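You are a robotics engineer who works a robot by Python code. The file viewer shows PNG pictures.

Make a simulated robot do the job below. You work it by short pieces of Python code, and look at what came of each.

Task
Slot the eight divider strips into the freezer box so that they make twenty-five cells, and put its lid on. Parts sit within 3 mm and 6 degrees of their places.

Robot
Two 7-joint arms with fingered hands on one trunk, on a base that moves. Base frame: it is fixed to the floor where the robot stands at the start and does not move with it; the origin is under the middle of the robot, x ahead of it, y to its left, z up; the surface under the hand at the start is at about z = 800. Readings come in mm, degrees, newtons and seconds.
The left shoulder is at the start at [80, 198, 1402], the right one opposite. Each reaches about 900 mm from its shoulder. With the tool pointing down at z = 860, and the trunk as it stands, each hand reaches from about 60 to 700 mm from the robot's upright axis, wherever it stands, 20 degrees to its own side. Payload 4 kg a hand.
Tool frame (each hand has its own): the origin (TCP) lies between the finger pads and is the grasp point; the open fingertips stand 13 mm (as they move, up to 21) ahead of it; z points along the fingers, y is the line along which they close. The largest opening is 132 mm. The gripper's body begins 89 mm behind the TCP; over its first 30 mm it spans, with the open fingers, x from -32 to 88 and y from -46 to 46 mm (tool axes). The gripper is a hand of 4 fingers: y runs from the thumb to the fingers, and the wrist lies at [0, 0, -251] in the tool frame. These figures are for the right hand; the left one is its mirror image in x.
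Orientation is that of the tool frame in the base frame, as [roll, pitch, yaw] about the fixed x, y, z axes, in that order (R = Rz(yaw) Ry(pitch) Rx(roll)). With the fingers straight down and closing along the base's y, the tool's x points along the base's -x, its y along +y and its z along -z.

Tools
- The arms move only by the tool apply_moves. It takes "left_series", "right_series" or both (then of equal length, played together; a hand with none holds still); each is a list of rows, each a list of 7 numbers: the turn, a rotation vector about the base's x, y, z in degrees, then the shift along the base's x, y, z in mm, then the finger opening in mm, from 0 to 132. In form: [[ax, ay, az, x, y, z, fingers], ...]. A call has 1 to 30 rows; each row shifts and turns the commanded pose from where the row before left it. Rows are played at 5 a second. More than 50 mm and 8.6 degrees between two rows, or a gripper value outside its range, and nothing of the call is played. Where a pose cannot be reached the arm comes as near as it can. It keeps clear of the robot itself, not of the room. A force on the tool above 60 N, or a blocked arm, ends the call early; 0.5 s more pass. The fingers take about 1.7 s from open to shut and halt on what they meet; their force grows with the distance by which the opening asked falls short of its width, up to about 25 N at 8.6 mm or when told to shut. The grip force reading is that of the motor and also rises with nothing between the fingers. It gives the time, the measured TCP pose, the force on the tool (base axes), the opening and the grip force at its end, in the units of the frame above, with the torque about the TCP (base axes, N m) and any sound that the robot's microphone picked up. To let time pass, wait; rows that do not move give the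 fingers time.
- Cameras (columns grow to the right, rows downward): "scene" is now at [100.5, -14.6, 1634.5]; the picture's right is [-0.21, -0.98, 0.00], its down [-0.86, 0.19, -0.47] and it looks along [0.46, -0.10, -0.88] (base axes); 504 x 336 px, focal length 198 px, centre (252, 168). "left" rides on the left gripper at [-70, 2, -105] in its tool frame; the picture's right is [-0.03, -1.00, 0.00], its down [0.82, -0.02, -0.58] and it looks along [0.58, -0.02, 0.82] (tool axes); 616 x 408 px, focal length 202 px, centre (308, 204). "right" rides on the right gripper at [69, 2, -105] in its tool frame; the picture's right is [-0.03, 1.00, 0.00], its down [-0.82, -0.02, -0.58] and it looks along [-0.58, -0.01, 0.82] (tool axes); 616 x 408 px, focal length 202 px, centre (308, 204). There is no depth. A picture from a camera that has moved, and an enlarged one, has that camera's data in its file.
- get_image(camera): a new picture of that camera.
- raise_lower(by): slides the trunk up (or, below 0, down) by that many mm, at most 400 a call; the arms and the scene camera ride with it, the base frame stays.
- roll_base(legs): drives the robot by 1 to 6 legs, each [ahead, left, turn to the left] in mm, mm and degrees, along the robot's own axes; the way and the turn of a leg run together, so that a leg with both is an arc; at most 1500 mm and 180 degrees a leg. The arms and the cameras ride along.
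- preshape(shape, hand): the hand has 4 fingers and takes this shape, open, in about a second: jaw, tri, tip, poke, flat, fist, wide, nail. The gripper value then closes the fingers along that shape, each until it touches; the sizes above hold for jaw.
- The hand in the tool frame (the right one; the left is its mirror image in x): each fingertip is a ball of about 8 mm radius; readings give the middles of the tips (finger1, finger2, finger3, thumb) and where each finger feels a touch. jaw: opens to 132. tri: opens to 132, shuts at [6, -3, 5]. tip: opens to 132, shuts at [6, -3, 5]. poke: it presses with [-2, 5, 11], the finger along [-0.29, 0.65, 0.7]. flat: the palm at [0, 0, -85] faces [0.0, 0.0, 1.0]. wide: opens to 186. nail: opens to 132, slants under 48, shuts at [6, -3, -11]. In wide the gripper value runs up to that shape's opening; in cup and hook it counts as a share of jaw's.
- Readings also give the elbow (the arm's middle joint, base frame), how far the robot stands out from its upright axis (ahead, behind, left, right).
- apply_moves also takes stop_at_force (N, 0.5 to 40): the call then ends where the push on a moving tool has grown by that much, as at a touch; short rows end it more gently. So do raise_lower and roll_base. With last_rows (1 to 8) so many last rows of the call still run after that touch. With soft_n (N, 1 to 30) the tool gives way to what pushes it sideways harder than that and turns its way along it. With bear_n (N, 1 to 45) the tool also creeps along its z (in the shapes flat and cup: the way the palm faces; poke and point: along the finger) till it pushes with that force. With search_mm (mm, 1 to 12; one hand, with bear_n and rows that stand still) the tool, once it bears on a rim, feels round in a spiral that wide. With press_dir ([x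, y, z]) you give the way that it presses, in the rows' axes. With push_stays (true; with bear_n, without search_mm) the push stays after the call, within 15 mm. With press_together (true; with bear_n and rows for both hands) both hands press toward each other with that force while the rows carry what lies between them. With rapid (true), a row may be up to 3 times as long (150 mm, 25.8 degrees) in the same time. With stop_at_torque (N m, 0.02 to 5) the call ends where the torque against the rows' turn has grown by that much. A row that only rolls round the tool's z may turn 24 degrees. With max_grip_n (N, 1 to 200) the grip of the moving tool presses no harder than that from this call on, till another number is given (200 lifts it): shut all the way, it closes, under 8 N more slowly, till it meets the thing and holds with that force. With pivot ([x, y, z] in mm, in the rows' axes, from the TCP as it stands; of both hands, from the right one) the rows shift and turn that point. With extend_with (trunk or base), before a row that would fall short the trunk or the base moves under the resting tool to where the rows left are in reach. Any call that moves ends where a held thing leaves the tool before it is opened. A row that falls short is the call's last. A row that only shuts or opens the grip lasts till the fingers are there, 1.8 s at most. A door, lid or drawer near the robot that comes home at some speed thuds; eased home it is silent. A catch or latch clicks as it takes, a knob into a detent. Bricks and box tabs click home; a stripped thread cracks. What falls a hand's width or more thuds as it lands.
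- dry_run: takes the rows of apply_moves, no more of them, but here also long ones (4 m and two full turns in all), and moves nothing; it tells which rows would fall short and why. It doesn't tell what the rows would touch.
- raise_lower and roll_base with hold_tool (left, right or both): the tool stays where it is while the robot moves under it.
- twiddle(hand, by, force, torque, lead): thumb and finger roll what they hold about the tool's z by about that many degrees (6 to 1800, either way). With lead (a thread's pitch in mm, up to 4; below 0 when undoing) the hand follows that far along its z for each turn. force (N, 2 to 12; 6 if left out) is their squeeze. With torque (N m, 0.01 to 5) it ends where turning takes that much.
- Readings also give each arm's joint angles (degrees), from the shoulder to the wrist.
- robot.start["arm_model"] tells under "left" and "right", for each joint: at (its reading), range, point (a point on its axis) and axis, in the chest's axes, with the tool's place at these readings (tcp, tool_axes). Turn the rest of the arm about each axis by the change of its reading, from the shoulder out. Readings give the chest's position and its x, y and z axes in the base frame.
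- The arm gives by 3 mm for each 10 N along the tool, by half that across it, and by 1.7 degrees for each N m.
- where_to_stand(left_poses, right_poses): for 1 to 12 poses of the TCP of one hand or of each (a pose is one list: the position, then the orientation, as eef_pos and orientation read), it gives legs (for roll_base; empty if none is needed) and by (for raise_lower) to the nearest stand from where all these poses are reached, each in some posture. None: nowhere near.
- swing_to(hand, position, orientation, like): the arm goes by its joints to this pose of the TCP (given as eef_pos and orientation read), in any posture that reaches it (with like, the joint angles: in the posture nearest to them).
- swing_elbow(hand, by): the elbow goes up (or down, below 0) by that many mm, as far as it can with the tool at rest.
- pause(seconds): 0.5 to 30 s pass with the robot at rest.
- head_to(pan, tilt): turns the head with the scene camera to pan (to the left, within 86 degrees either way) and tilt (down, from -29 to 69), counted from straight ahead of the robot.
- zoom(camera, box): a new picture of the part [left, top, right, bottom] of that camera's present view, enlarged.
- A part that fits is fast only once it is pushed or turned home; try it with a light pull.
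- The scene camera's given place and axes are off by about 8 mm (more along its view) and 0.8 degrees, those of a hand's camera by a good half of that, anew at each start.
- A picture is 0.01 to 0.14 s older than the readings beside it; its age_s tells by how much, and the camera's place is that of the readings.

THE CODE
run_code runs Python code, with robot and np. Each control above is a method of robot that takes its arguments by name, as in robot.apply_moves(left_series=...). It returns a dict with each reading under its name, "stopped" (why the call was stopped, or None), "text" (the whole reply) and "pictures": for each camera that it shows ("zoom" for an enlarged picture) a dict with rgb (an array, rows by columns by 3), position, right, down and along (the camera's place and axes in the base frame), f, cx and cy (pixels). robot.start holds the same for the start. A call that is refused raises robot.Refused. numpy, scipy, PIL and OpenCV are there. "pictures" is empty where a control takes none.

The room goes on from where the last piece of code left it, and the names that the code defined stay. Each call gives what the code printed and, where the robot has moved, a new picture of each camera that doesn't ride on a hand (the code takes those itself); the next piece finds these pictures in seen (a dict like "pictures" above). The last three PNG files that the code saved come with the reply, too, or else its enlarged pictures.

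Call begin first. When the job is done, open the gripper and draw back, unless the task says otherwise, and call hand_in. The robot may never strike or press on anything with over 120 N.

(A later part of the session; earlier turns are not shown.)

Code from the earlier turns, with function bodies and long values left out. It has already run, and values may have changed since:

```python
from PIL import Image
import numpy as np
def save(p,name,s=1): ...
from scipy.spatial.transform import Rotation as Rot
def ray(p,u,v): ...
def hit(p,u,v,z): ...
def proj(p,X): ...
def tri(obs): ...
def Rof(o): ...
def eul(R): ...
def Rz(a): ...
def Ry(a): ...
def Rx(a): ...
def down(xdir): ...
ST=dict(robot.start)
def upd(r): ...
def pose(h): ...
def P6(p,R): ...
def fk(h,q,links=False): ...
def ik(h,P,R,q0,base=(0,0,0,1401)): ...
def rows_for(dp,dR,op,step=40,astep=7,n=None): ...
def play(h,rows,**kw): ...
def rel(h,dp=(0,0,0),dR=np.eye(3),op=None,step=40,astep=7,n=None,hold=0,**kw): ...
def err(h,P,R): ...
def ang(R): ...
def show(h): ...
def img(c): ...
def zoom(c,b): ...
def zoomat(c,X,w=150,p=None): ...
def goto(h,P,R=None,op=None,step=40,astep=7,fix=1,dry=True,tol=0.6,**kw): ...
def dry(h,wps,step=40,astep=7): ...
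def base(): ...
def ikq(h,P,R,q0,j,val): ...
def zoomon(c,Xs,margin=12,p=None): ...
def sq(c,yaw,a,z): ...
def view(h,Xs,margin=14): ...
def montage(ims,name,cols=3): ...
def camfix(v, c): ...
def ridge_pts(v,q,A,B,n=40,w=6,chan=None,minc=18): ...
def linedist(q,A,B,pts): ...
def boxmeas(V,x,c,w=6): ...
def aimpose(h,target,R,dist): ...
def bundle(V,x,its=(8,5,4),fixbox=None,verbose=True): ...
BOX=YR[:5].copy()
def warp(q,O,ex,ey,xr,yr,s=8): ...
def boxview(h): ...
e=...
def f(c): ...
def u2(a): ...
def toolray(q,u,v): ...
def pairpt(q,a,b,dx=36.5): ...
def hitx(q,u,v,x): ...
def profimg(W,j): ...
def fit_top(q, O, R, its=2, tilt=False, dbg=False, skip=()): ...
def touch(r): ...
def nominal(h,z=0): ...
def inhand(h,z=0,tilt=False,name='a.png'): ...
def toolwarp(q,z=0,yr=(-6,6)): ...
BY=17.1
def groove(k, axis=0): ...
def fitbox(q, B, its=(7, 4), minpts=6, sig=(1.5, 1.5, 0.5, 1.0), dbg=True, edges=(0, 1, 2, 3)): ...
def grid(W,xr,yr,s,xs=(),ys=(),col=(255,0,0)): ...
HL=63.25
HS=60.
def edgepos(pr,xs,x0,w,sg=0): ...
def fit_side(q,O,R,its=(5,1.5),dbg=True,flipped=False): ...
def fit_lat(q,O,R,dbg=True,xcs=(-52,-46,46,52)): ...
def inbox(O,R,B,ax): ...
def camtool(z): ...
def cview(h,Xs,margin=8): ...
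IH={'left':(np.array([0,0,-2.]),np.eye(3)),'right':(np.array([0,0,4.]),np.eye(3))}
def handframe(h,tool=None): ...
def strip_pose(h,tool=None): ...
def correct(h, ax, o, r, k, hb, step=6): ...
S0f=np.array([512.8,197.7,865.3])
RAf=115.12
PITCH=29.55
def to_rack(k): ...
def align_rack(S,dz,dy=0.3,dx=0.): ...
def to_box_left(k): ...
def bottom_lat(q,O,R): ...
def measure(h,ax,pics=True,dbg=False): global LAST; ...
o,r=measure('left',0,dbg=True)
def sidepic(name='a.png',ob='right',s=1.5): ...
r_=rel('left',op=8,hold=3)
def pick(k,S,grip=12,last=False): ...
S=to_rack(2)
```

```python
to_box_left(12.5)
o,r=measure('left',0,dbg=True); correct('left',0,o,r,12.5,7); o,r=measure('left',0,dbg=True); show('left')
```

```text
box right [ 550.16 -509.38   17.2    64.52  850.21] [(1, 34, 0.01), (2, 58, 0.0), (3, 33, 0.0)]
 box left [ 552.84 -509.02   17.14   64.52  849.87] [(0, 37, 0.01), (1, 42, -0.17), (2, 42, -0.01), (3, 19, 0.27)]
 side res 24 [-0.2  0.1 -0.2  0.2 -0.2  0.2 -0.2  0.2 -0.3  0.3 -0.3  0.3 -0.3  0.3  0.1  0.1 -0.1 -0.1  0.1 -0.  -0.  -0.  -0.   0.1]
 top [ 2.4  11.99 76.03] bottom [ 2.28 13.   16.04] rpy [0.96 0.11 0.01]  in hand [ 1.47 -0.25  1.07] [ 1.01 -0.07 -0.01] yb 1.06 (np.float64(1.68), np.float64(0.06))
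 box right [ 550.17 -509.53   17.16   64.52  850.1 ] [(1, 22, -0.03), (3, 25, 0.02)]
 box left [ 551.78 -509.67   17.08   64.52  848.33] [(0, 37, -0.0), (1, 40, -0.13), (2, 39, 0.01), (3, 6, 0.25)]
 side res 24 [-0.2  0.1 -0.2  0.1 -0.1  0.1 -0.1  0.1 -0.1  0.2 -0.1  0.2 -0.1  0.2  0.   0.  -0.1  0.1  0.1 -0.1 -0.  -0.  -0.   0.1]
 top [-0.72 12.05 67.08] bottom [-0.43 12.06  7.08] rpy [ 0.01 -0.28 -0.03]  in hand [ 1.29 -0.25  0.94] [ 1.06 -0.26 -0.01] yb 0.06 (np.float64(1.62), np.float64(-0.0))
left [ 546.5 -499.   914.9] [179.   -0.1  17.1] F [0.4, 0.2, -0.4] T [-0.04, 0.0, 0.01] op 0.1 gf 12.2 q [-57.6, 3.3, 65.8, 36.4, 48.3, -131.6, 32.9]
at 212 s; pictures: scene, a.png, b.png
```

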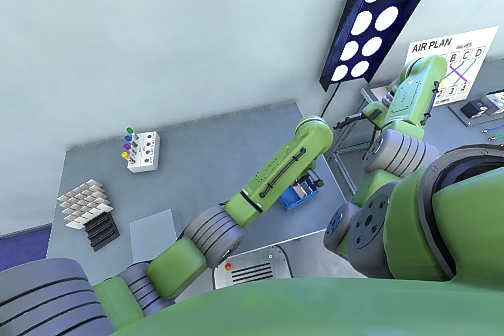

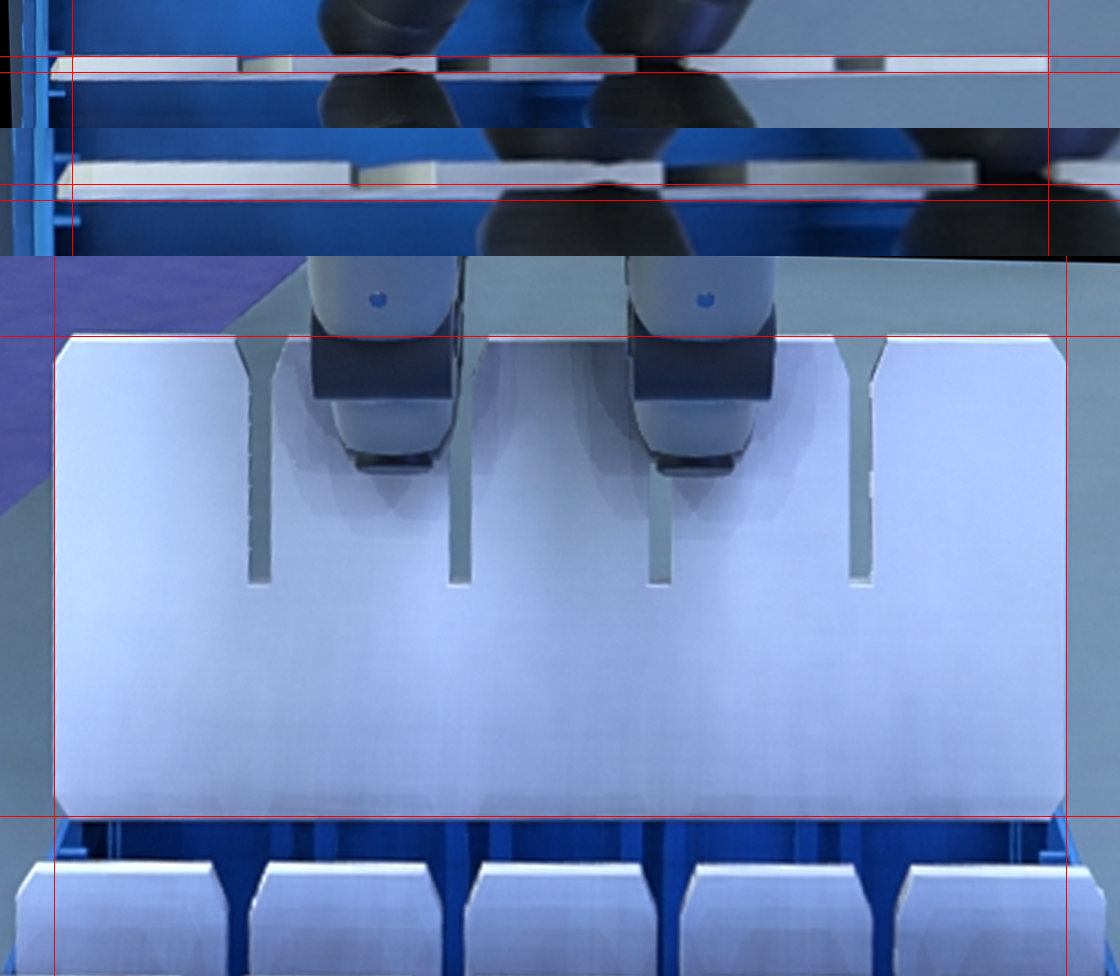

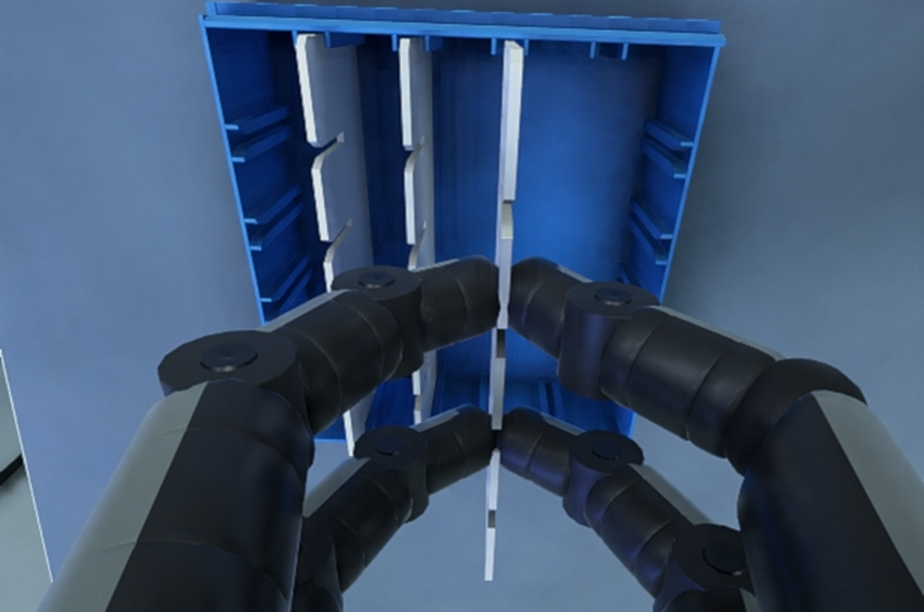

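```python
def insert_low(k,o,r):
    correct('left',0,o,r,k,5)
    r_=rel('left',[0,0,-22],n=20,stop_at_force=3); show('left')
    if r_['stopped']: return False
    r_=rel('left',[0,0,-28],n=28,stop_at_force=2.5); show('left'); print(touch(r_))
    if pose('left')[0][2]>872: return False
    rel('left',[0,0,3],n=2); r_=rel('left',op=8,hold=3); print(touch(r_)); rel('left',[0,0,24],n=6); rel('left',[0,0,50],n=3)
    return True
ok=insert_low(12.5,o,r); sidepic('c.png'); print(ok)
if ok:
    S=to_rack(3); pick(3,S)
```

```text
left [ 546.5 -496.9  890.6] [179.1  -0.1  17.1] F [-0.1, 0.1, -0.7] T [0.01, -0.02, -0.01] op 0.1 gf 12.1 q [-57.4, 3.3, 62.2, 37.4, 45.5, -127.3, 29.9]
left [ 546.1 -497.8  862.7] [178.9  -0.1  17. ] F [0.1, -0.1, 0.0] T [0.02, 0.05, -0.06] op 0.1 gf 12.2 q [-57.5, 3.9, 57.9, 37.9, 42.3, -122.1, 26.8]
['left_touch: [[-17.8, 0.2, 4.1], [17.9, 0.3, 3.6], [18.5, -1.0, 5.1], [-18.6, -1.3, 4.3]]']
[]
True
res [-0.05  0.08  0.09 -0.11  0.07 -0.17 -0.04  0.09  0.  ] [-0.22  0.15  0.15  0.15 -0.23]
 strip [597.56 237.39 866.15] 115.19161972439161 in tool [ 1.49  2.39 21.42] ang 0.1374795493385959
res [ 0.07  0.07  0.07 -0.13 -0.06 -0.06 -0.05  0.07  0.  ] [-0.01 -0.01 -0.    0.07 -0.05]
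 strip [595.   237.11 866.15] 115.13432394487795 in tool [ 1.25  0.33 17.24] ang 0.1965350516383065
left [595.6 236.7 872.8] [179.8   0.  115.1] F [-0.3, -0.4, 0.2] T [0.02, -0.01, -0.01] op 9.1 gf 0.0 q [46.2, -7.3, 65.3, 45.1, 46.7, -129.2, 25.5]
[]
left [596.3 238.4 865.4] [-179.7   -0.3  115.2] F [-0.2, 0.6, 0.4] T [0.04, 0.0, 0.0] op 9.1 gf 0.0 q [46.0, -7.0, 64.1, 45.0, 45.4, -128.0, 24.9]
res [ 0.02  0.03  0.16 -0.15  0.01 -0.23  0.03  0.04  0.  ] [-0.03 -0.01  0.08 -0.03 -0.01]
 before grip [ 0.14  1.74 -0.25]
left [595.7 237.9 864.4] [-179.6   -0.3  115.2] F [-0.6, -0.1, 0.1] T [-0.01, -0.03, 0.0] op 0.8 gf 12.1 q [46.0, -6.9, 63.9, 45.0, 45.3, -127.8, 24.7]
['left_touch: [[-17.8, 0.6, 3.2], [18.3, 1.3, 4.3], [18.4, -0.8, 5.1], [-18.3, -1.3, 4.5]]']
left [597.2 237.7 944.9] [-179.7   -0.3  115.2] F [1.1, -0.4, 0.2] T [-0.02, 0.02, -0.03] op 0.8 gf 12.3 q [46.0, -8.0, 78.3, 38.5, 53.5, -139.9, 33.0]
['left_touch: [[-18.2, 0.4, 4.2], [18.2, 0.3, 4.2], [17.9, -0.7, 4.4], [-18.5, -0.7, 4.2]]']
at 248 s; pictures: scene, c.png, a.png, b.png
```

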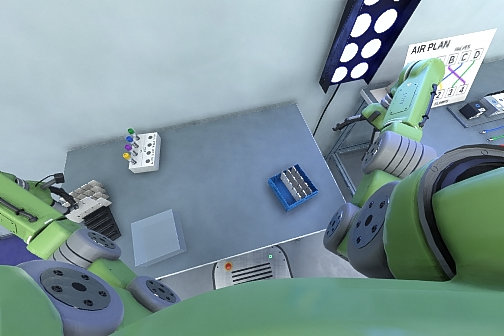

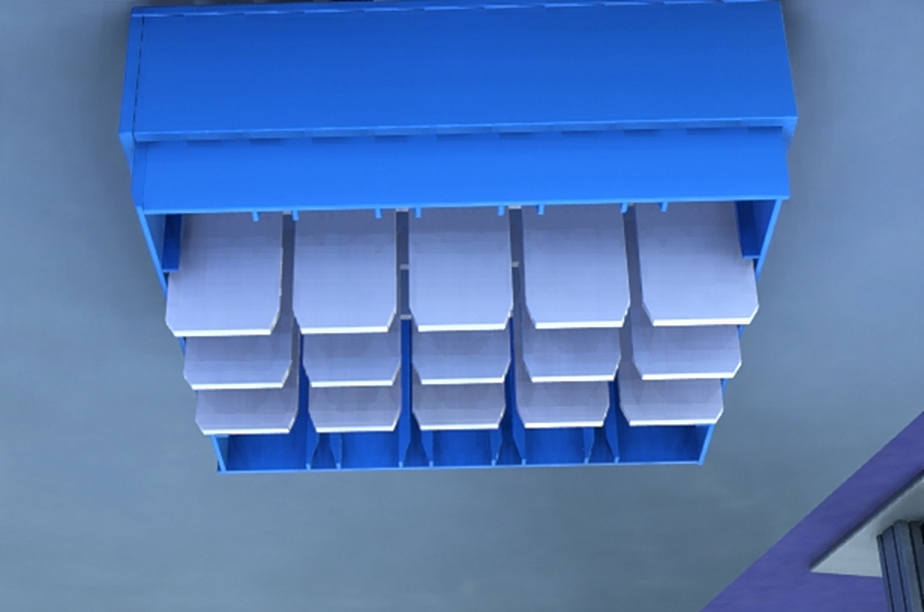

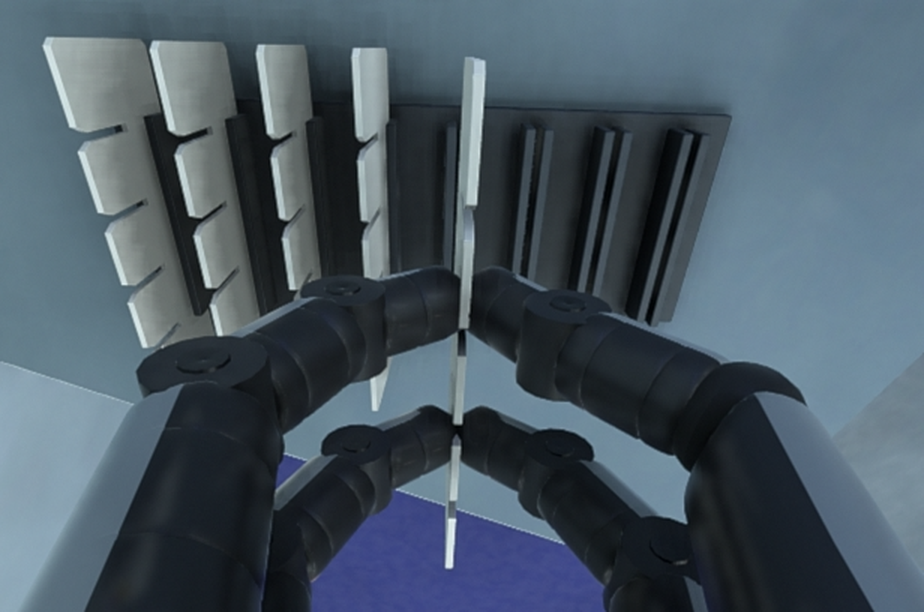

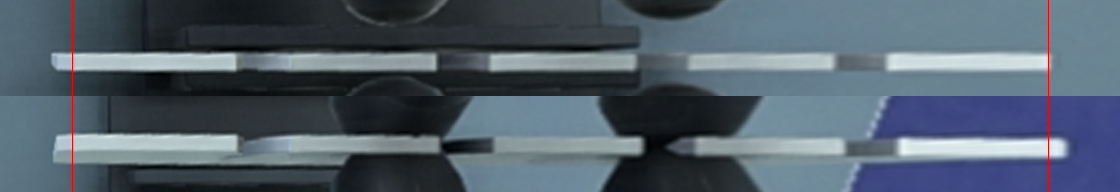

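```python
to_box_left(37.5)
o,r=measure('left',0,dbg=True); correct('left',0,o,r,37.5,8); o,r=measure('left',0,dbg=True); show('left')
```

```text
box right [ 550.72 -509.26   17.17   64.52  850.3 ] [(0, 39, 0.11), (1, 30, -0.05), (2, 40, 0.11), (3, 28, -0.05)]
 box left [ 552.61 -509.36   17.03   64.52  849.63] [(0, 40, -0.03), (1, 46, -0.07), (2, 44, -0.02), (3, 8, -0.14)]
 side res 24 [-0.1  0.2 -0.1  0.2 -0.2  0.2 -0.2  0.1 -0.2  0.1 -0.3  0.1 -0.4  1.5  0.  -0.1  0.1  0.1 -0.  -0.  -0.1  0.   0.   0.1]
 top [-0.96 38.93 73.81] bottom [-0.9  38.5  13.82] rpy [-0.41 -0.06  0.19]  in hand [-0.11 -0.24 -1.18] [-0.18 -0.16  0.01] yb -0.19 (np.float64(2.87), np.float64(0.14))
 box right [ 550.67 -509.45   17.15   64.52  850.22] [(1, 32, 0.0), (3, 27, 0.0)]
 box left [ 552.96 -509.17   17.02   64.52  850.25] [(0, 37, -0.01), (1, 44, -0.07), (2, 43, -0.02), (3, 6, -0.01)]
 side res 24 [-0.2  0.2 -0.2  0.2 -0.2  0.2 -0.2  0.2 -0.2  0.2 -0.2  0.2 -0.2  0.2 -0.   0.1  0.1 -0.  -0.  -0.  -0.1 -0.1  0.1  0.1]
 top [-0.08 36.96 69.43] bottom [ 0.01 36.56  9.43] rpy [-0.37 -0.08 -0.48]  in hand [-0.02 -0.34  0.37] [-0.25 -0.13 -0.09] yb -0.07 (np.float64(2.99), np.float64(0.01))
left [ 541.3 -472.5  918.7] [180.    0.2  16.6] F [-0.8, 0.1, 1.2] T [-0.01, -0.02, -0.02] op 0.9 gf 12.2 q [-56.4, -2.7, 70.4, 39.5, 51.5, -136.5, 34.6]
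at 257 s; pictures: scene, a.png, b.png
```

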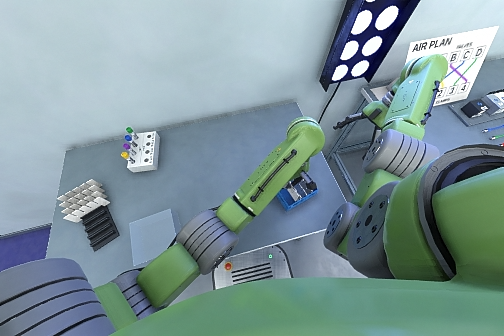

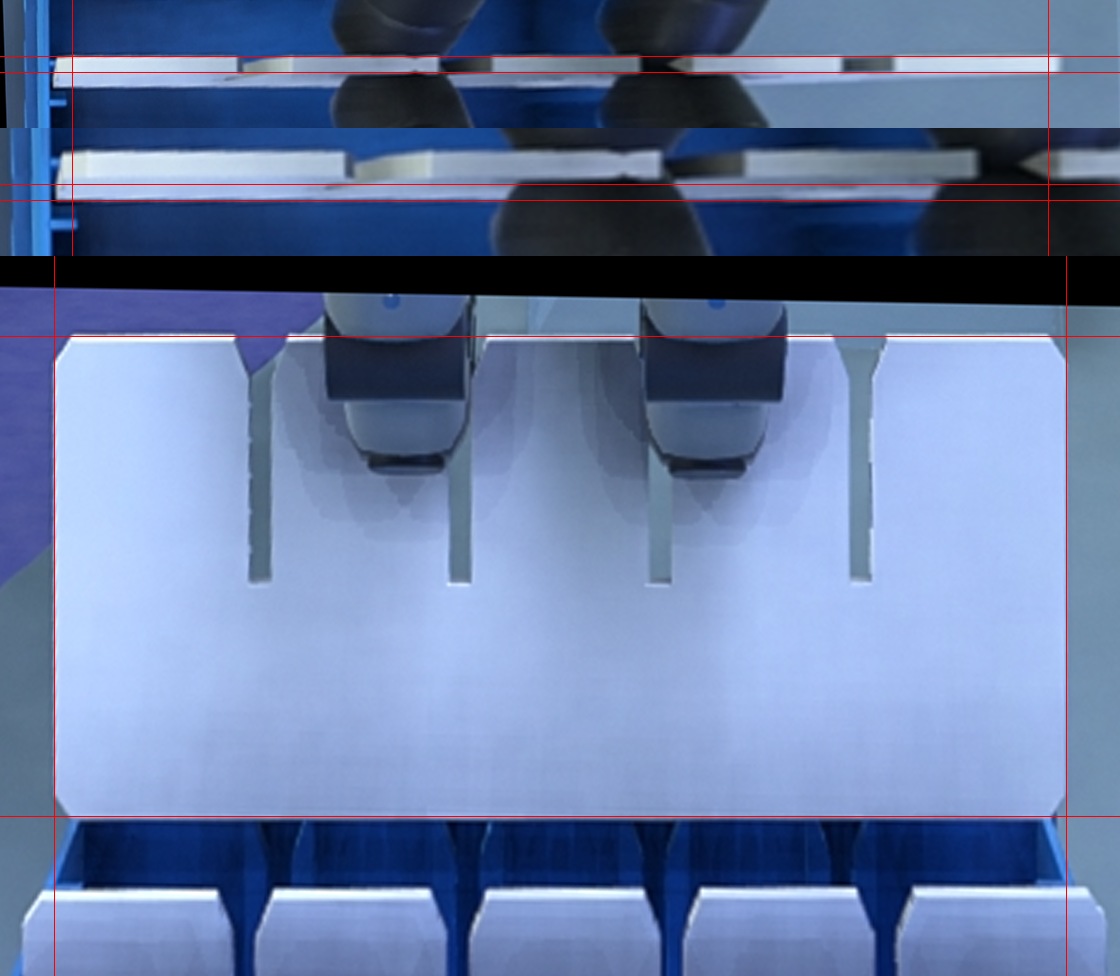

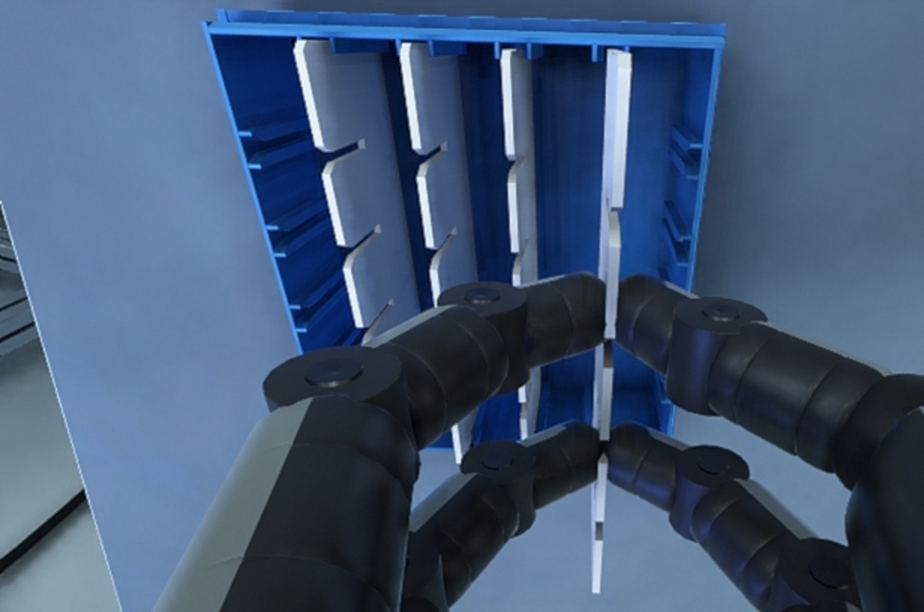

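```python
ok=insert_low(37.5,o,r); sidepic('c.png'); print(ok)
if ok:
    rel('left',op=100,hold=7)
    goto('left',np.r_[BOX[:2],935]-12*u2(BY),down(BY),fix=0)
    q=cview('left',np.r_[sq(BOX[:2],BY,66,849),sq(BOX[:2],BY,66,865)],4); save(q,'a.png',2); Bl=fitbox(q,BOX)
    for k in(-37.5,-12.5,12.5,37.5):
        O,R=fit_top(q,np.r_[Bl[:2],Bl[4]+15]+k*u2(Bl[2]+90),Rz(Bl[2]),3,dbg=False); o,r=inbox(O,R,Bl,0); print(k,o,eul(r))
```

```text
left [ 539.6 -471.2  892.7] [-179.6   -0.1   17.2] F [-1.3, -0.1, -0.8] T [-0.03, -0.04, 0.0] op 0.8 gf 12.3 q [-56.7, -2.7, 66.5, 40.6, 48.2, -132.1, 32.2]
left [ 539.8 -471.7  864.2] [-179.6   -0.1   17.2] F [0.5, -0.6, 0.7] T [-0.01, -0.03, -0.02] op 0.8 gf 12.3 q [-56.7, -2.2, 62.1, 41.5, 44.8, -126.9, 28.9]
['left_touch: [[-17.5, 1.4, 4.3], [18.2, 1.6, 4.2], [18.3, -1.2, 4.4], [-17.6, -1.0, 3.3]]']
[]
True
 box left [ 553.45 -508.83   17.43   64.52  848.38] [(0, 60, 0.03), (1, 15, -0.01), (2, 60, -0.04), (3, 53, 0.05)]
-37.5 [  0.05 -37.05  12.76] [-0.   -0.   -0.03]
-12.5 [ -0.06 -12.04  12.96] [ 0.   -0.   -0.06]
12.5 [ 0.76 12.41 13.  ] [ 0.   -0.    0.04]
37.5 [-2.05 36.67 15.64] [0.   0.   0.13]
at 277 s; pictures: scene, c.png, a.png
```

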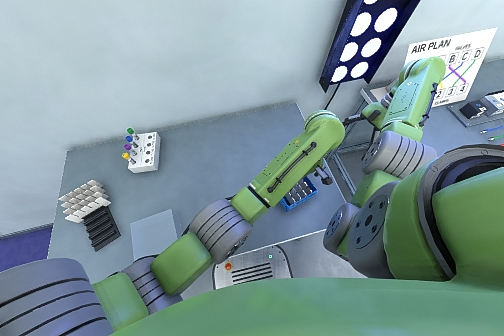

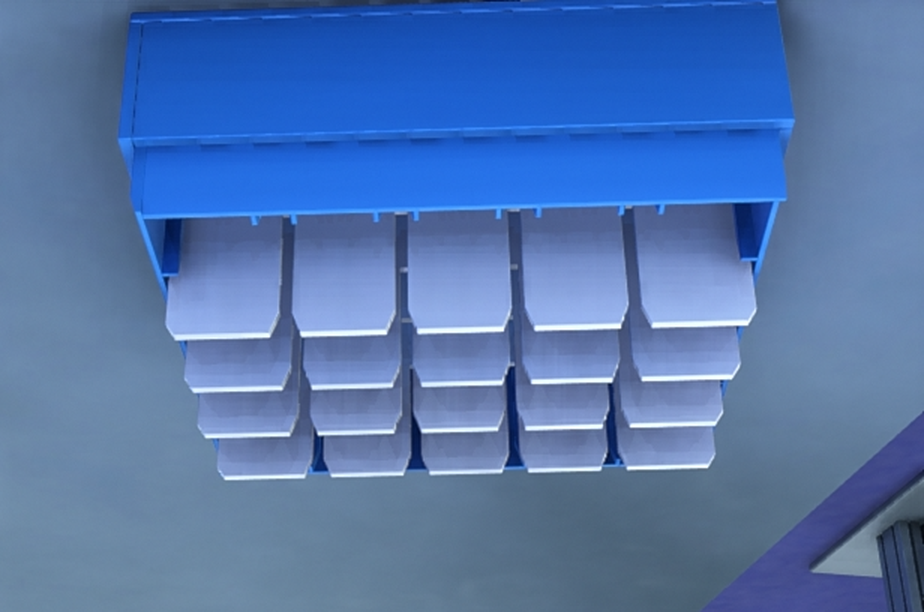

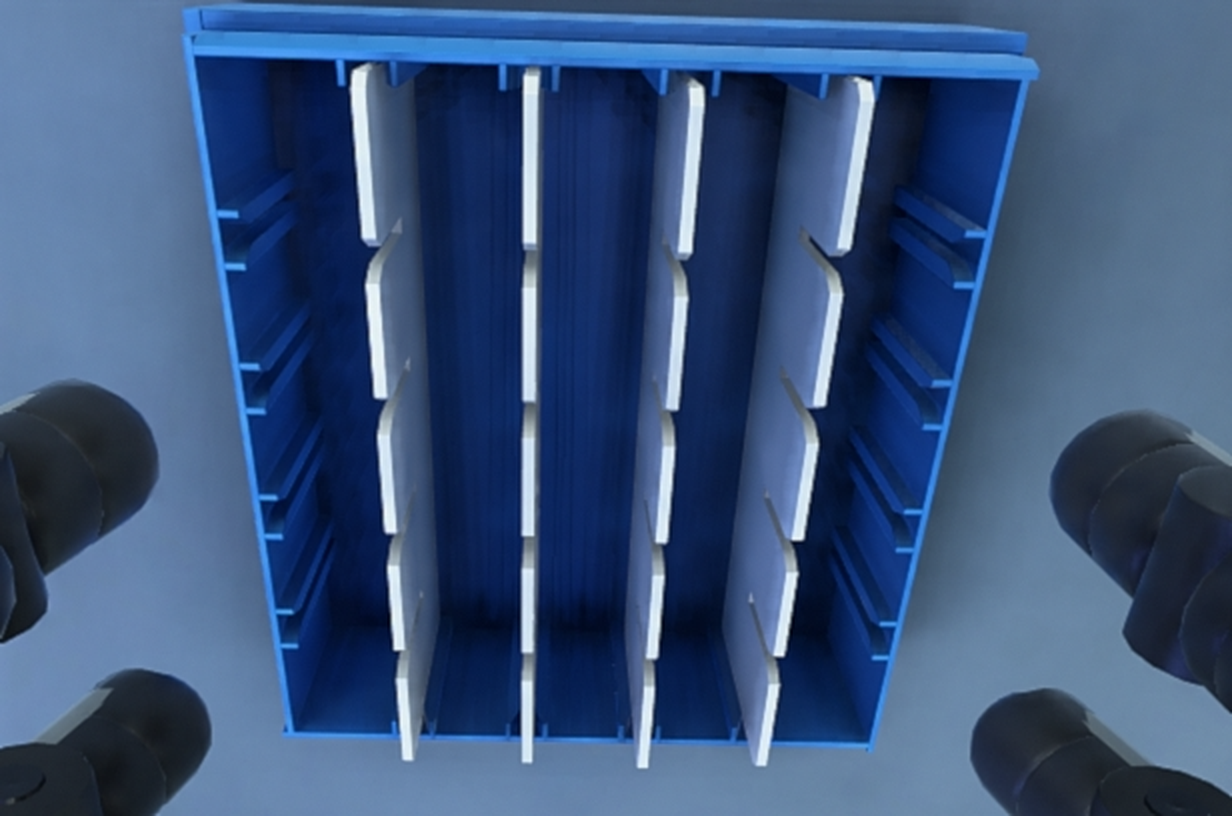

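```python
def RL_h(phi=0,yaw=0): return Rz(yaw)@Ry(phi)@Rx(-90)@down(90)
def RR_h(phi=0,yaw=0): return Rz(yaw)@Ry(phi)@Rx(90)@down(90)
print(RL_h(),RR_h(),base())
qL0=[-30,-22,91,45,62,-151,90]; qR0=[7,-32,46,94,128,138,104]
def ikpath(h,P0,R0,P1,R1,q,n=8):
    rv=Rot.from_matrix(R1@R0.T).as_rotvec(); em=0
    for t in np.linspace(0,1,n+1):
        q,e=ik(h,np.array(P0)*(1-t)+np.array(P1)*t,Rot.from_rotvec(rv*t).as_matrix()@R0,q,base()); em=max(em,e)
    return q,em
for H in ([620,-282,1050],[680,-282,1050],[620,-282,1150],[680,-282,1150],[680,-282,980]):
    H=np.array(H,float)
    for yaw in(0,):
        d=u2(90+yaw)*30
        print(H,ikpath('left',[660,-120,1000],down(90),H+d,RL_h(0,yaw),qL0),ikpath('right',[620,-450,950],down(107),H-d,RR_h(0,yaw),qR0))
```

```text
[[-0.  1.  0.]
 [ 0.  0. -1.]
 [-1. -0. -0.]] [[-0.  1.  0.]
 [ 0.  0.  1.]
 [ 1.  0. -0.]] (205.5, -282.3, -0.2, 1318.8)
[ 620. -282. 1050.] (array([  14.32,  -34.44,   74.22,   52.25,  138.31, -131.2 ,   50.  ]), np.float64(8.167191364274496)) (array([  4.92, -27.54,  92.  ,  46.05, 161.  , 161.  , 117.69]), np.float64(154.4272992190512))
[ 680. -282. 1050.] (array([  12.25,  -18.11,   67.64,   41.88,  135.85, -127.72,   47.08]), np.float64(8.067274083990512)) (array([  6.53,   0.07,  91.26,   5.  , 161.  , 161.  , 103.22]), np.float64(150.2427700363594))
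[ 620. -282. 1150.] (array([  14.31,  -36.93,   82.65,   61.52,  141.34, -130.1 ,   64.92]), np.float64(17.998972711524225)) (array([ -4.8 ,   3.9 ,  26.08, 131.5 , 161.  , 161.  , 169.  ]), np.float64(154.68034141920387))
[ 680. -282. 1150.] (array([  12.24,  -20.72,   78.11,   48.23,  138.37, -126.98,   61.13]), np.float64(14.012353696944743)) (array([  1.14, -10.48,  92.  ,  46.47, 161.  , 161.  , 136.61]), np.float64(157.58471237388244))
[ 680. -282.  980.] (array([  12.25,  -12.1 ,   56.73,   36.74,  133.58, -127.51,   36.69]), np.float64(8.067274083990512)) (array([  8.06,   8.86,  70.77,   5.  , 161.  , 161.  ,  91.45]), np.float64(146.0596469980328))
at 277 s; pictures: none, as the robot has not moved
```

```python
goto('left',[560,-480,985],down(17),fix=0)
goto('left',[620,-300,985],down(45),fix=0)
goto('left',[675,-20,990],down(90),fix=0)
goto('left',[640,180,990],down(115),fix=0,op=9)
goto('right',[620,-760,1000],down(200),fix=0)
goto('right',[650,-560,1030],down(150),fix=0); show('right')
def fkw(h,q):
    b=base(); P,R,pts=fk(h,q,True); Rb=Rz(b[2]); o=np.array([b[0],b[1],b[3]])
    return o+Rb@P,Rb@R,o+pts@Rb.T
H=np.array([680,-282,1050.])
qh,e=ik('right',H-[0,30,0],RR_h(),[12,-18,67,42,135,-127,-130],base()); print(qh,e)
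for q7 in (-160,-100,0,100):
    print(ik('right',H-[0,30,0],RR_h(),[12,-18,67,42,135,-127,q7],base()))
    print(' box',ik('right',[551,-509,870],down(107),[10,-30,60,80,50,-140,q7],base()),ik('right',[551,-509,870],down(287),[10,-30,60,80,50,-140,q7],base()))
```

```text
Traceback (most recent call last):
  File "code54", line 7, in <module>
    goto('right',[650,-560,1030],down(150),fix=0); show('right')
    ~~~~^^^^^^^^^^^^^^^^^^^^^^^^^^^^^^^^^^^^^^^^^
  File "code10", line 9, in goto
    raise RuntimeError('dry run: '+t['text'])
RuntimeError: dry run: right hand would fall short: row 5, 6, 7, 8 (row 5: joint 3, 6 at its end (1 is at the shoulder); short by 18.0 mm and 4.0 degrees; the last pose is in reach with the trunk moved by 50.0 mm; with extend_with the robot looks for a place from which the rows are in reach)
right fingertips at the last pose, as now bent (base frame): [[671.0, -487.0, 1024.0], [703.0, -506.0, 1024.0], [628.0, -634.0, 1024.0], [597.0, -616.0, 1024.0]]
at 288 s; pictures: scene
```

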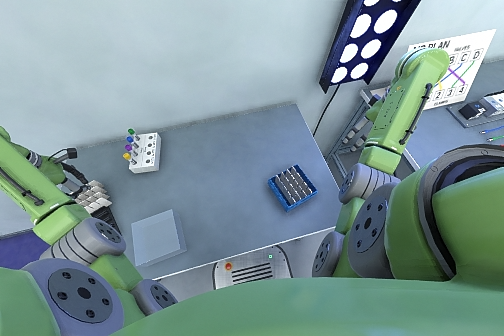

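```python
show('right')
def fkw(h,q):
    b=base(); P,R,pts=fk(h,q,True); Rb=Rz(b[2]); o=np.array([b[0],b[1],b[3]])
    return o+Rb@P,Rb@R,o+pts@Rb.T
H=np.array([680,-282,1050.])
for q7 in (-160,-100,0,100):
    print(ik('right',H-[0,30,0],RR_h(),[12,-18,67,42,135,-127,q7],base()))
    print(' box',ik('right',[551,-509,870],down(107),[10,-30,60,80,50,-140,q7],base()),ik('right',[551,-509,870],down(287),[10,-30,60,80,50,-140,q7],base()))
```

```text
right [ 619.6 -759.4 1001.4] [-179.8   -0.2 -159.9] F [0.5, 0.3, -0.2] T [0.02, -0.01, -0.01] op 132.0 gf 0.1 q [39.8, -8.0, 82.6, 42.3, 109.9, 159.2, -39.9]
(array([   5.2 ,   26.44,   -6.11,  144.  ,  144.98, -161.  , -169.  ]), np.float64(256.8871207233494))
 box (array([-104.  ,  -61.16,    8.44,  144.  ,   41.49, -161.  , -169.  ]), np.float64(242.5892185543806)) (array([   6.09,  -45.24,   64.46,   89.51,   53.81, -139.83, -149.46]), np.float64(0.0008154422904899836))
(array([  11.73,  -19.23,   92.  ,    5.2 ,  132.62, -127.09,   32.96]), np.float64(0.005627727333898433))
 box (array([   6.09,  -56.65,   82.2 ,   76.27,   45.4 , -127.51,   22.12]), np.float64(0.006053037159809229)) (array([   6.09,  -38.02,   53.11,   97.51,   60.17, -148.02, -143.1 ]), np.float64(0.002750713788219519))
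(array([  11.73,  -19.28,   74.7 ,   32.21,  134.91, -127.52,   43.1 ]), np.float64(0.0019197166253170919))
 box (array([   6.09,  -47.36,   67.8 ,   87.08,   52.11, -137.49,   28.84]), np.float64(0.0015722759978561815)) (array([   6.1 ,  -28.02,   36.96,  108.27,   71.48, -161.  , -131.8 ]), np.float64(0.00825676897006999))
(array([  11.73,  -14.73,   58.64,   50.15,  136.24, -127.48,   49.65]), np.float64(0.00223960340451435))
 box (array([   6.09,  -35.24,   48.69,  100.52,   62.93, -151.35,   39.66]), np.float64(0.003946317799713381)) (array([  19.6 ,  -63.  ,   92.  ,   63.96,   44.9 , -110.43,  169.  ]), np.float64(60.46344437440317))
at 288 s; pictures: none, as the robot has not moved
```

```python
q0=np.array(ST['right_joint angles']); 
def trace(qs):
    for a,b in zip(qs[:-1],qs[1:]):
        for t in np.linspace(0,1,6):
            q=np.array(a)*(1-t)+np.array(b)*t; P,R,pts=fkw('right',q); print(q.round(0),P.round(0),R[:,2],'wrist',pts[5].round(0))
        print()
trace([q0,[10,-28,75,55,110,100,0],[5,-28,75,55,110,0,20],[5,-28,75,50,120,-80,30],[11.7,-19,75,32,135,-127.5,43]])
```

```text
[ 40.  -8.  83.  42. 110. 159. -40.] [ 616. -761. 1001.] [ 0. -0. -1.] wrist [ 616. -760. 1252.]
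[ 34. -12.  81.  45. 110. 147. -32.] [ 618. -757.  975.] [-0.08 -0.15 -0.99] wrist [ 637. -719. 1223.]
[ 28. -16.  80.  47. 110. 136. -24.] [ 626. -753.  956.] [-0.1  -0.31 -0.95] wrist [ 651. -676. 1194.]
[ 22. -20.  78.  50. 110. 124. -16.] [ 642. -747.  943.] [-0.06 -0.46 -0.89] wrist [ 658. -632. 1166.]
[ 16. -24.  77.  52. 110. 112.  -8.] [ 665. -734.  936.] [ 0.03 -0.58 -0.81] wrist [ 657. -588. 1140.]
[ 10. -28.  75.  55. 110. 100.   0.] [ 692. -713.  932.] [ 0.16 -0.67 -0.73] wrist [ 651. -546. 1114.]

[ 10. -28.  75.  55. 110. 100.   0.] [ 692. -713.  932.] [ 0.16 -0.67 -0.73] wrist [ 651. -546. 1114.]
[  9. -28.  75.  55. 110.  80.   4.] [ 749. -728.  980.] [ 0.39 -0.75 -0.53] wrist [ 652. -539. 1114.]
[  8. -28.  75.  55. 110.  60.   8.] [ 806. -715. 1034.] [ 0.61 -0.72 -0.32] wrist [ 653. -533. 1114.]
[  7. -28.  75.  55. 110.  40.  12.] [ 854. -675. 1088.] [ 0.8  -0.59 -0.11] wrist [ 654. -526. 1114.]
[  6. -28.  75.  55. 110.  20.  16.] [ 887. -613. 1134.] [ 0.93 -0.37  0.08] wrist [ 654. -520. 1114.]
[  5. -28.  75.  55. 110.   0.  20.] [ 900. -535. 1167.] [ 0.97 -0.09  0.21] wrist [ 655. -513. 1114.]

[  5. -28.  75.  55. 110.   0.  20.] [ 900. -535. 1167.] [ 0.97 -0.09  0.21] wrist [ 655. -513. 1114.]
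[  5. -28.  75.  54. 112. -16.  22.] [ 895. -478. 1174.] [0.96 0.14 0.26] wrist [ 655. -513. 1109.]
[  5. -28.  75.  53. 114. -32.  24.] [ 879. -421. 1174.] [0.89 0.37 0.28] wrist [ 656. -513. 1104.]
[  5. -28.  75.  52. 116. -48.  26.] [ 850. -369. 1166.] [0.77 0.57 0.27] wrist [ 656. -513. 1098.]
[  5. -28.  75.  51. 118. -64.  28.] [ 813. -325. 1151.] [0.62 0.75 0.23] wrist [ 656. -513. 1093.]
[  5. -28.  75.  50. 120. -80.  30.] [ 768. -292. 1129.] [0.44 0.88 0.16] wrist [ 656. -513. 1088.]

[  5. -28.  75.  50. 120. -80.  30.] [ 768. -292. 1129.] [0.44 0.88 0.16] wrist [ 656. -513. 1088.]
[  6. -26.  75.  46. 123. -90.  33.] [ 751. -290. 1114.] [0.35 0.93 0.14] wrist [ 663. -523. 1080.]
[  8. -24.  75.  43. 126. -99.  35.] [ 734. -292. 1100.] [0.26 0.96 0.11] wrist [ 668. -533. 1073.]
[   9.  -23.   75.   39.  129. -108.   38.] [ 716. -296. 1085.] [0.17 0.98 0.07] wrist [ 673. -543. 1066.]
[  10.  -21.   75.   36.  132. -118.   40.] [ 699. -303. 1069.] [0.08 1.   0.04] wrist [ 678. -553. 1060.]
[  12.  -19.   75.   32.  135. -128.   43.] [ 682. -312. 1053.] [-0.  1.  0.] wrist [ 682. -563. 1053.]
at 288 s; pictures: none, as the robot has not moved
```

```python
rel('right',op=40,hold=7)
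def swingq(h,q):
    P,R,_=fkw(h,q); r=upd(robot.swing_to(hand=h,position=[float(x) for x in P],orientation=[float(x) for x in eul(R)],like=[float(x) for x in q])); show(h)
    if r['stopped']: print(r['stopped'])
    return r
for q_ in ([12,-22,78,55,110,100,0],[7,-28,75,55,110,40,12],[5,-28,75,53,114,-40,24],[6,-26,75,46,123,-90,33],[11.7,-19,75,32,135,-127.5,43]):
    r=swingq('right',q_)
    if r['stopped'] or np.abs(np.array(ST['right_joint angles'])-q_).max()>30: print('differs'); break
```

```text
right [ 729.9 -736.4 1008.6] [-134.7  -16.1 -145. ] F [-0.4, -1.0, -0.3] T [-0.01, -0.01, 0.02] op 41.3 gf 0.1 q [12.3, -21.0, 73.3, 59.9, 109.9, 101.0, -1.1]
right [ 854.8 -674.  1093.7] [ -97.7  -35.4 -122.3] F [-0.6, 0.3, 0.4] T [0.0, -0.02, 0.02] op 41.3 gf 0.0 q [7.1, -26.1, 68.5, 60.1, 110.6, 40.3, 11.3]
right [ 867.8 -392.  1193. ] [-48.7 -65.  -99. ] F [0.7, 0.5, -0.3] T [-0.01, -0.01, -0.03] op 41.3 gf 0.1 q [5.0, -27.6, 72.9, 55.2, 113.8, -39.6, 24.3]
right [ 751.1 -286.  1135.4] [-23.2 -81.7 -87. ] F [0.0, 0.2, 0.1] T [0.02, 0.02, -0.01] op 41.3 gf 0.0 q [6.1, -25.5, 72.1, 48.1, 123.3, -89.9, 32.7]
right [ 683.7 -309.7 1087. ] [  84.   -89.5 -174.1] F [0.1, 0.4, -0.6] T [0.02, 0.0, -0.01] op 41.3 gf 0.1 q [11.9, -18.0, 69.4, 38.1, 135.4, -127.6, 44.3]
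at 301 s; pictures: scene
```

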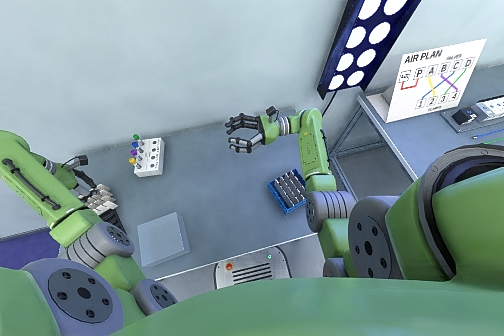

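```python
print(base())
for k in(-37.5,37.5):
    g=np.r_[BOX[:2],0]+k*u2(BY)
    print(k,dry('right',[([660,-450,1000],Rx(45)@down(100)),([620,-490,960],down(107)),(g+[0,0,935],down(107)),(g+[0,0,865],down(107))]))
```

```text
(207.3, -278.9, -0.2, 1361.9)
-37.5 right hand would fall short: row 10 (row 10: the arm would meet the robot's body; short by 37.0 mm and 0.0 degrees; another posture of the arm reaches the last pose; with extend_with the robot looks for a place from which the rows are in reach) (of 11)
37.5 every row is in reach (of 10)
at 301 s; pictures: scene
```

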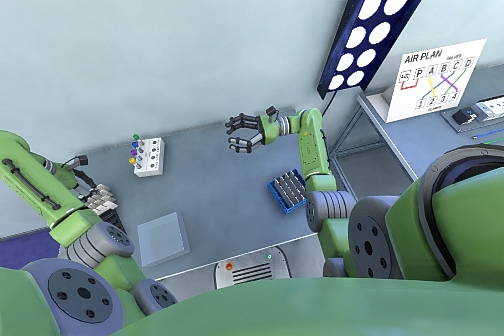

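```python
r=upd(robot.roll_base(legs=[[-60,0,0]])); print(base(),ST['robot x, y, heading']); show('left'); show('right')
for k in(-37.5,37.5):
    g=np.r_[BOX[:2],0]+k*u2(BY)
    print(k,dry('right',[([620,-450,1000],Rx(45)@down(100)),([600,-490,960],down(107)),(g+[0,0,935],down(107)),(g+[0,0,865],down(107))]))
for k in (4,5,6,7):
    S=S0f+k*PITCH*u2(RAf-90); print(k,S,dry('left',[(S+[0,0,80],down(115)),(S+[0,0,-5],down(115))]))
```

```text
(138.2, -280.6, 0.2, 1360.7) [141.9, -280.1, 0.2]
left [571.3 178.7 992.1] [179.6   0.3 115. ] F [0.8, 0.5, 0.2] T [0.0, 0.01, 0.02] op 9.8 gf 0.1 q [37.0, -9.6, 76.1, 45.3, 58.5, -145.5, 46.4]
right [ 617.8 -310.8 1087.2] [  88.5  -89.3 -178.5] F [0.9, -0.3, 0.3] T [0.04, 0.02, 0.02] op 41.3 gf 0.1 q [11.9, -18.0, 69.4, 38.1, 135.4, -127.6, 44.4]
-37.5 every row is in reach (of 11)
37.5 every row is in reach (of 10)
4 [619.82 247.88 865.3 ] every row is in reach (of 4)
5 [646.58 260.42 865.3 ] every row is in reach (of 4)
6 [673.33 272.97 865.3 ] every row is in reach (of 4)
7 [700.09 285.51 865.3 ] left hand would fall short: row 5 (row 5: the arm is stretched; short by 22.0 mm and 0.0 degrees; the last pose is in reach with the trunk moved by -50.0 mm; with extend_with the robot looks for a place from which the rows are in reach) (of 5)
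at 303 s; pictures: scene
```

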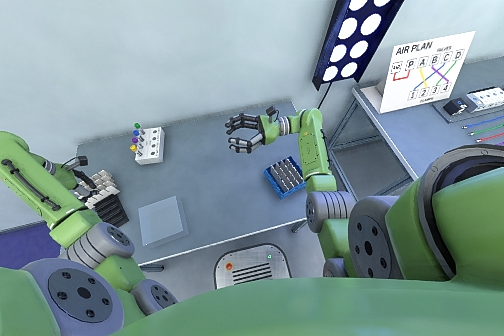

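```python
H=np.array([630,-250,1080.])
goto('right',H+[0,-150,0],RR_h(),fix=0,op=24); show('right')
def to_rack2(k):
    S=S0f+k*PITCH*u2(RAf-90)
    goto('left',S+[0,0,100],down(RAf),fix=0,op=8.5); goto('left',S+[0,0,24],down(RAf),fix=0); return S
S=to_rack2(4); pick(4,S)
print(dry('left',[([630,100,1000],down(100)),([630,-80,1060],Rx(-45)@down(90)),(H,RL_h())]))
```

```text
right [ 634.9 -400.1 1080.3] [-55.1 -89.8 -34.8] F [-0.5, -0.2, -0.2] T [-0.02, 0.02, 0.02] op 21.1 gf 0.0 q [22.8, -6.5, 64.8, 28.7, 149.3, -148.2, 57.3]
res [ 1.98 -0.6   0.07  0.5   0.19 -0.26 -0.72 -0.05 -0.01] [-0.1  -0.28  0.11  1.   -0.74]
 strip [624.4  248.13 869.8 ] 115.47809862195538 in tool [-0.92  5.61 19.59] ang 0.6083234172734696
res [-0.05  0.07  0.07 -0.14 -0.05  0.07 -0.06  0.07  0.  ] [-0.01 -0.01 -0.    0.07 -0.05]
 strip [624.21 248.55 865.04] 115.19161972439146 in tool [ 2.81  0.32 20.8 ] ang 0.4585083291988739
left [622.9 250.6 872.9] [179.8   0.1 115.6] F [0.3, 0.1, -0.3] T [0.0, -0.02, 0.0] op 9.8 gf 0.0 q [40.0, 16.8, 42.5, 37.7, 40.7, -119.3, 26.1]
STOPPED: stopped in row 24 (left hand): the force on the tool changed by as much as was asked; the commanded pose now lies on the row's line, as far along as the tool got
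[]
left [622.8 250.2 864.5] [179.7   0.1 115.6] F [-0.2, -0.8, -0.9] T [0.0, -0.04, 0.02] op 9.7 gf 0.0 q [40.2, 16.9, 41.3, 37.7, 39.8, -117.8, 25.1]
res [ 0.04  0.15  0.13 -0.21 -0.08 -0.09  0.02  0.01  0.  ] [-0.01 -0.    0.01  0.02 -0.02]
 before grip [-0.84  1.18 -0.25]
left [622.7 250.3 864.3] [179.8   0.1 115.6] F [0.0, 0.3, -0.9] T [-0.01, 0.03, -0.06] op 0.4 gf 12.0 q [40.2, 17.0, 41.3, 37.7, 39.8, -117.8, 25.0]
['left_touch: [[-17.7, 0.7, 4.0], [17.9, 1.3, 3.6], [16.6, -1.1, 5.1], [-18.0, -1.6, 4.6]]']
left [622.8 251.9 945. ] [179.8   0.1 115.6] F [0.3, 0.1, -0.8] T [-0.01, 0.0, 0.03] op 0.4 gf 11.7 q [40.2, 15.2, 54.7, 35.0, 48.5, -132.0, 33.7]
['left_touch: [[-18.0, 1.5, 4.3], [17.9, 0.4, 4.3], [17.9, -0.7, 4.8], [-18.2, -0.4, 4.5]]']
every row is in reach (of 10)
at 320 s; pictures: scene, a.png, b.png
```

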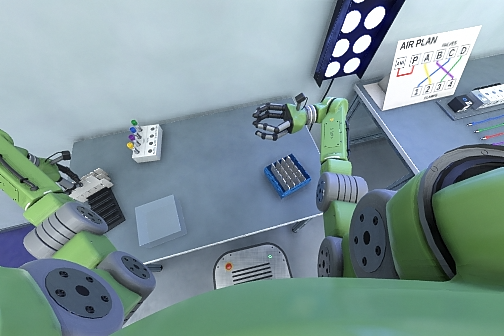

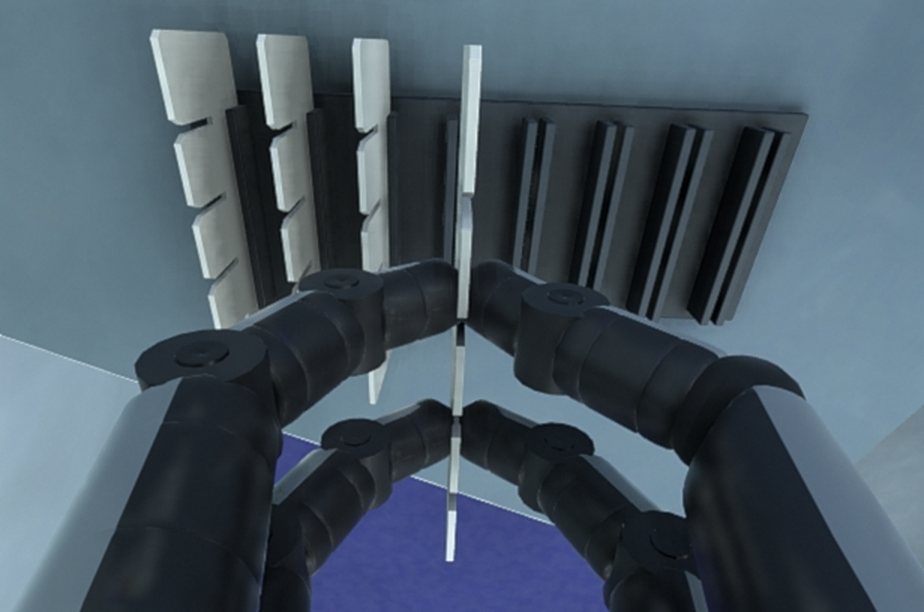

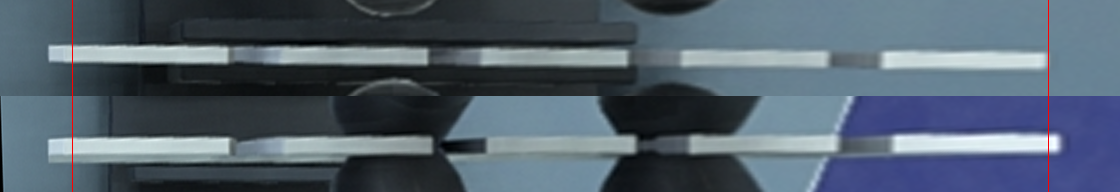

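```python
S0f=np.array([513.8,198.3,865.3]); PITCH=30.2
IH['left']=(np.array([-1.,-0.3,1.5]),np.eye(3))
def to_hand():
    P,_=pose('left')
    goto('left',[P[0],P[1]-20,1000],down(110),fix=0)
    goto('left',[630,100,1010],down(100),fix=0)
    goto('left',[630,-80,1060],Rx(-45)@down(90),fix=0,step=30,astep=6)
    goto('left',H,RL_h(),fix=1,step=30,astep=6)
to_hand(); show('left'); show('right')
save(img('right'),'a.png',2); save(img('left'),'b.png',1.5)
sc=img('scene'); save(zoomat('scene',H+[0,-50,0],130,sc),'c.png',2)
```

```text
left [ 630.9 -249.7 1079.1] [ 21.4  89.7 -68.8] F [-0.2, -0.6, -0.2] T [0.03, -0.03, 0.0] op 0.5 gf 12.1 q [11.9, -18.8, 79.0, 29.1, 135.6, -127.5, 44.6]
right [ 635.  -400.6 1079.2] [-52.6 -89.7 -37.4] F [-0.3, 0.0, 0.6] T [0.02, -0.01, 0.02] op 24.3 gf 0.1 q [22.8, -8.6, 71.7, 26.1, 150.2, -148.2, 59.7]
at 328 s; pictures: scene, a.png, b.png, c.png
```

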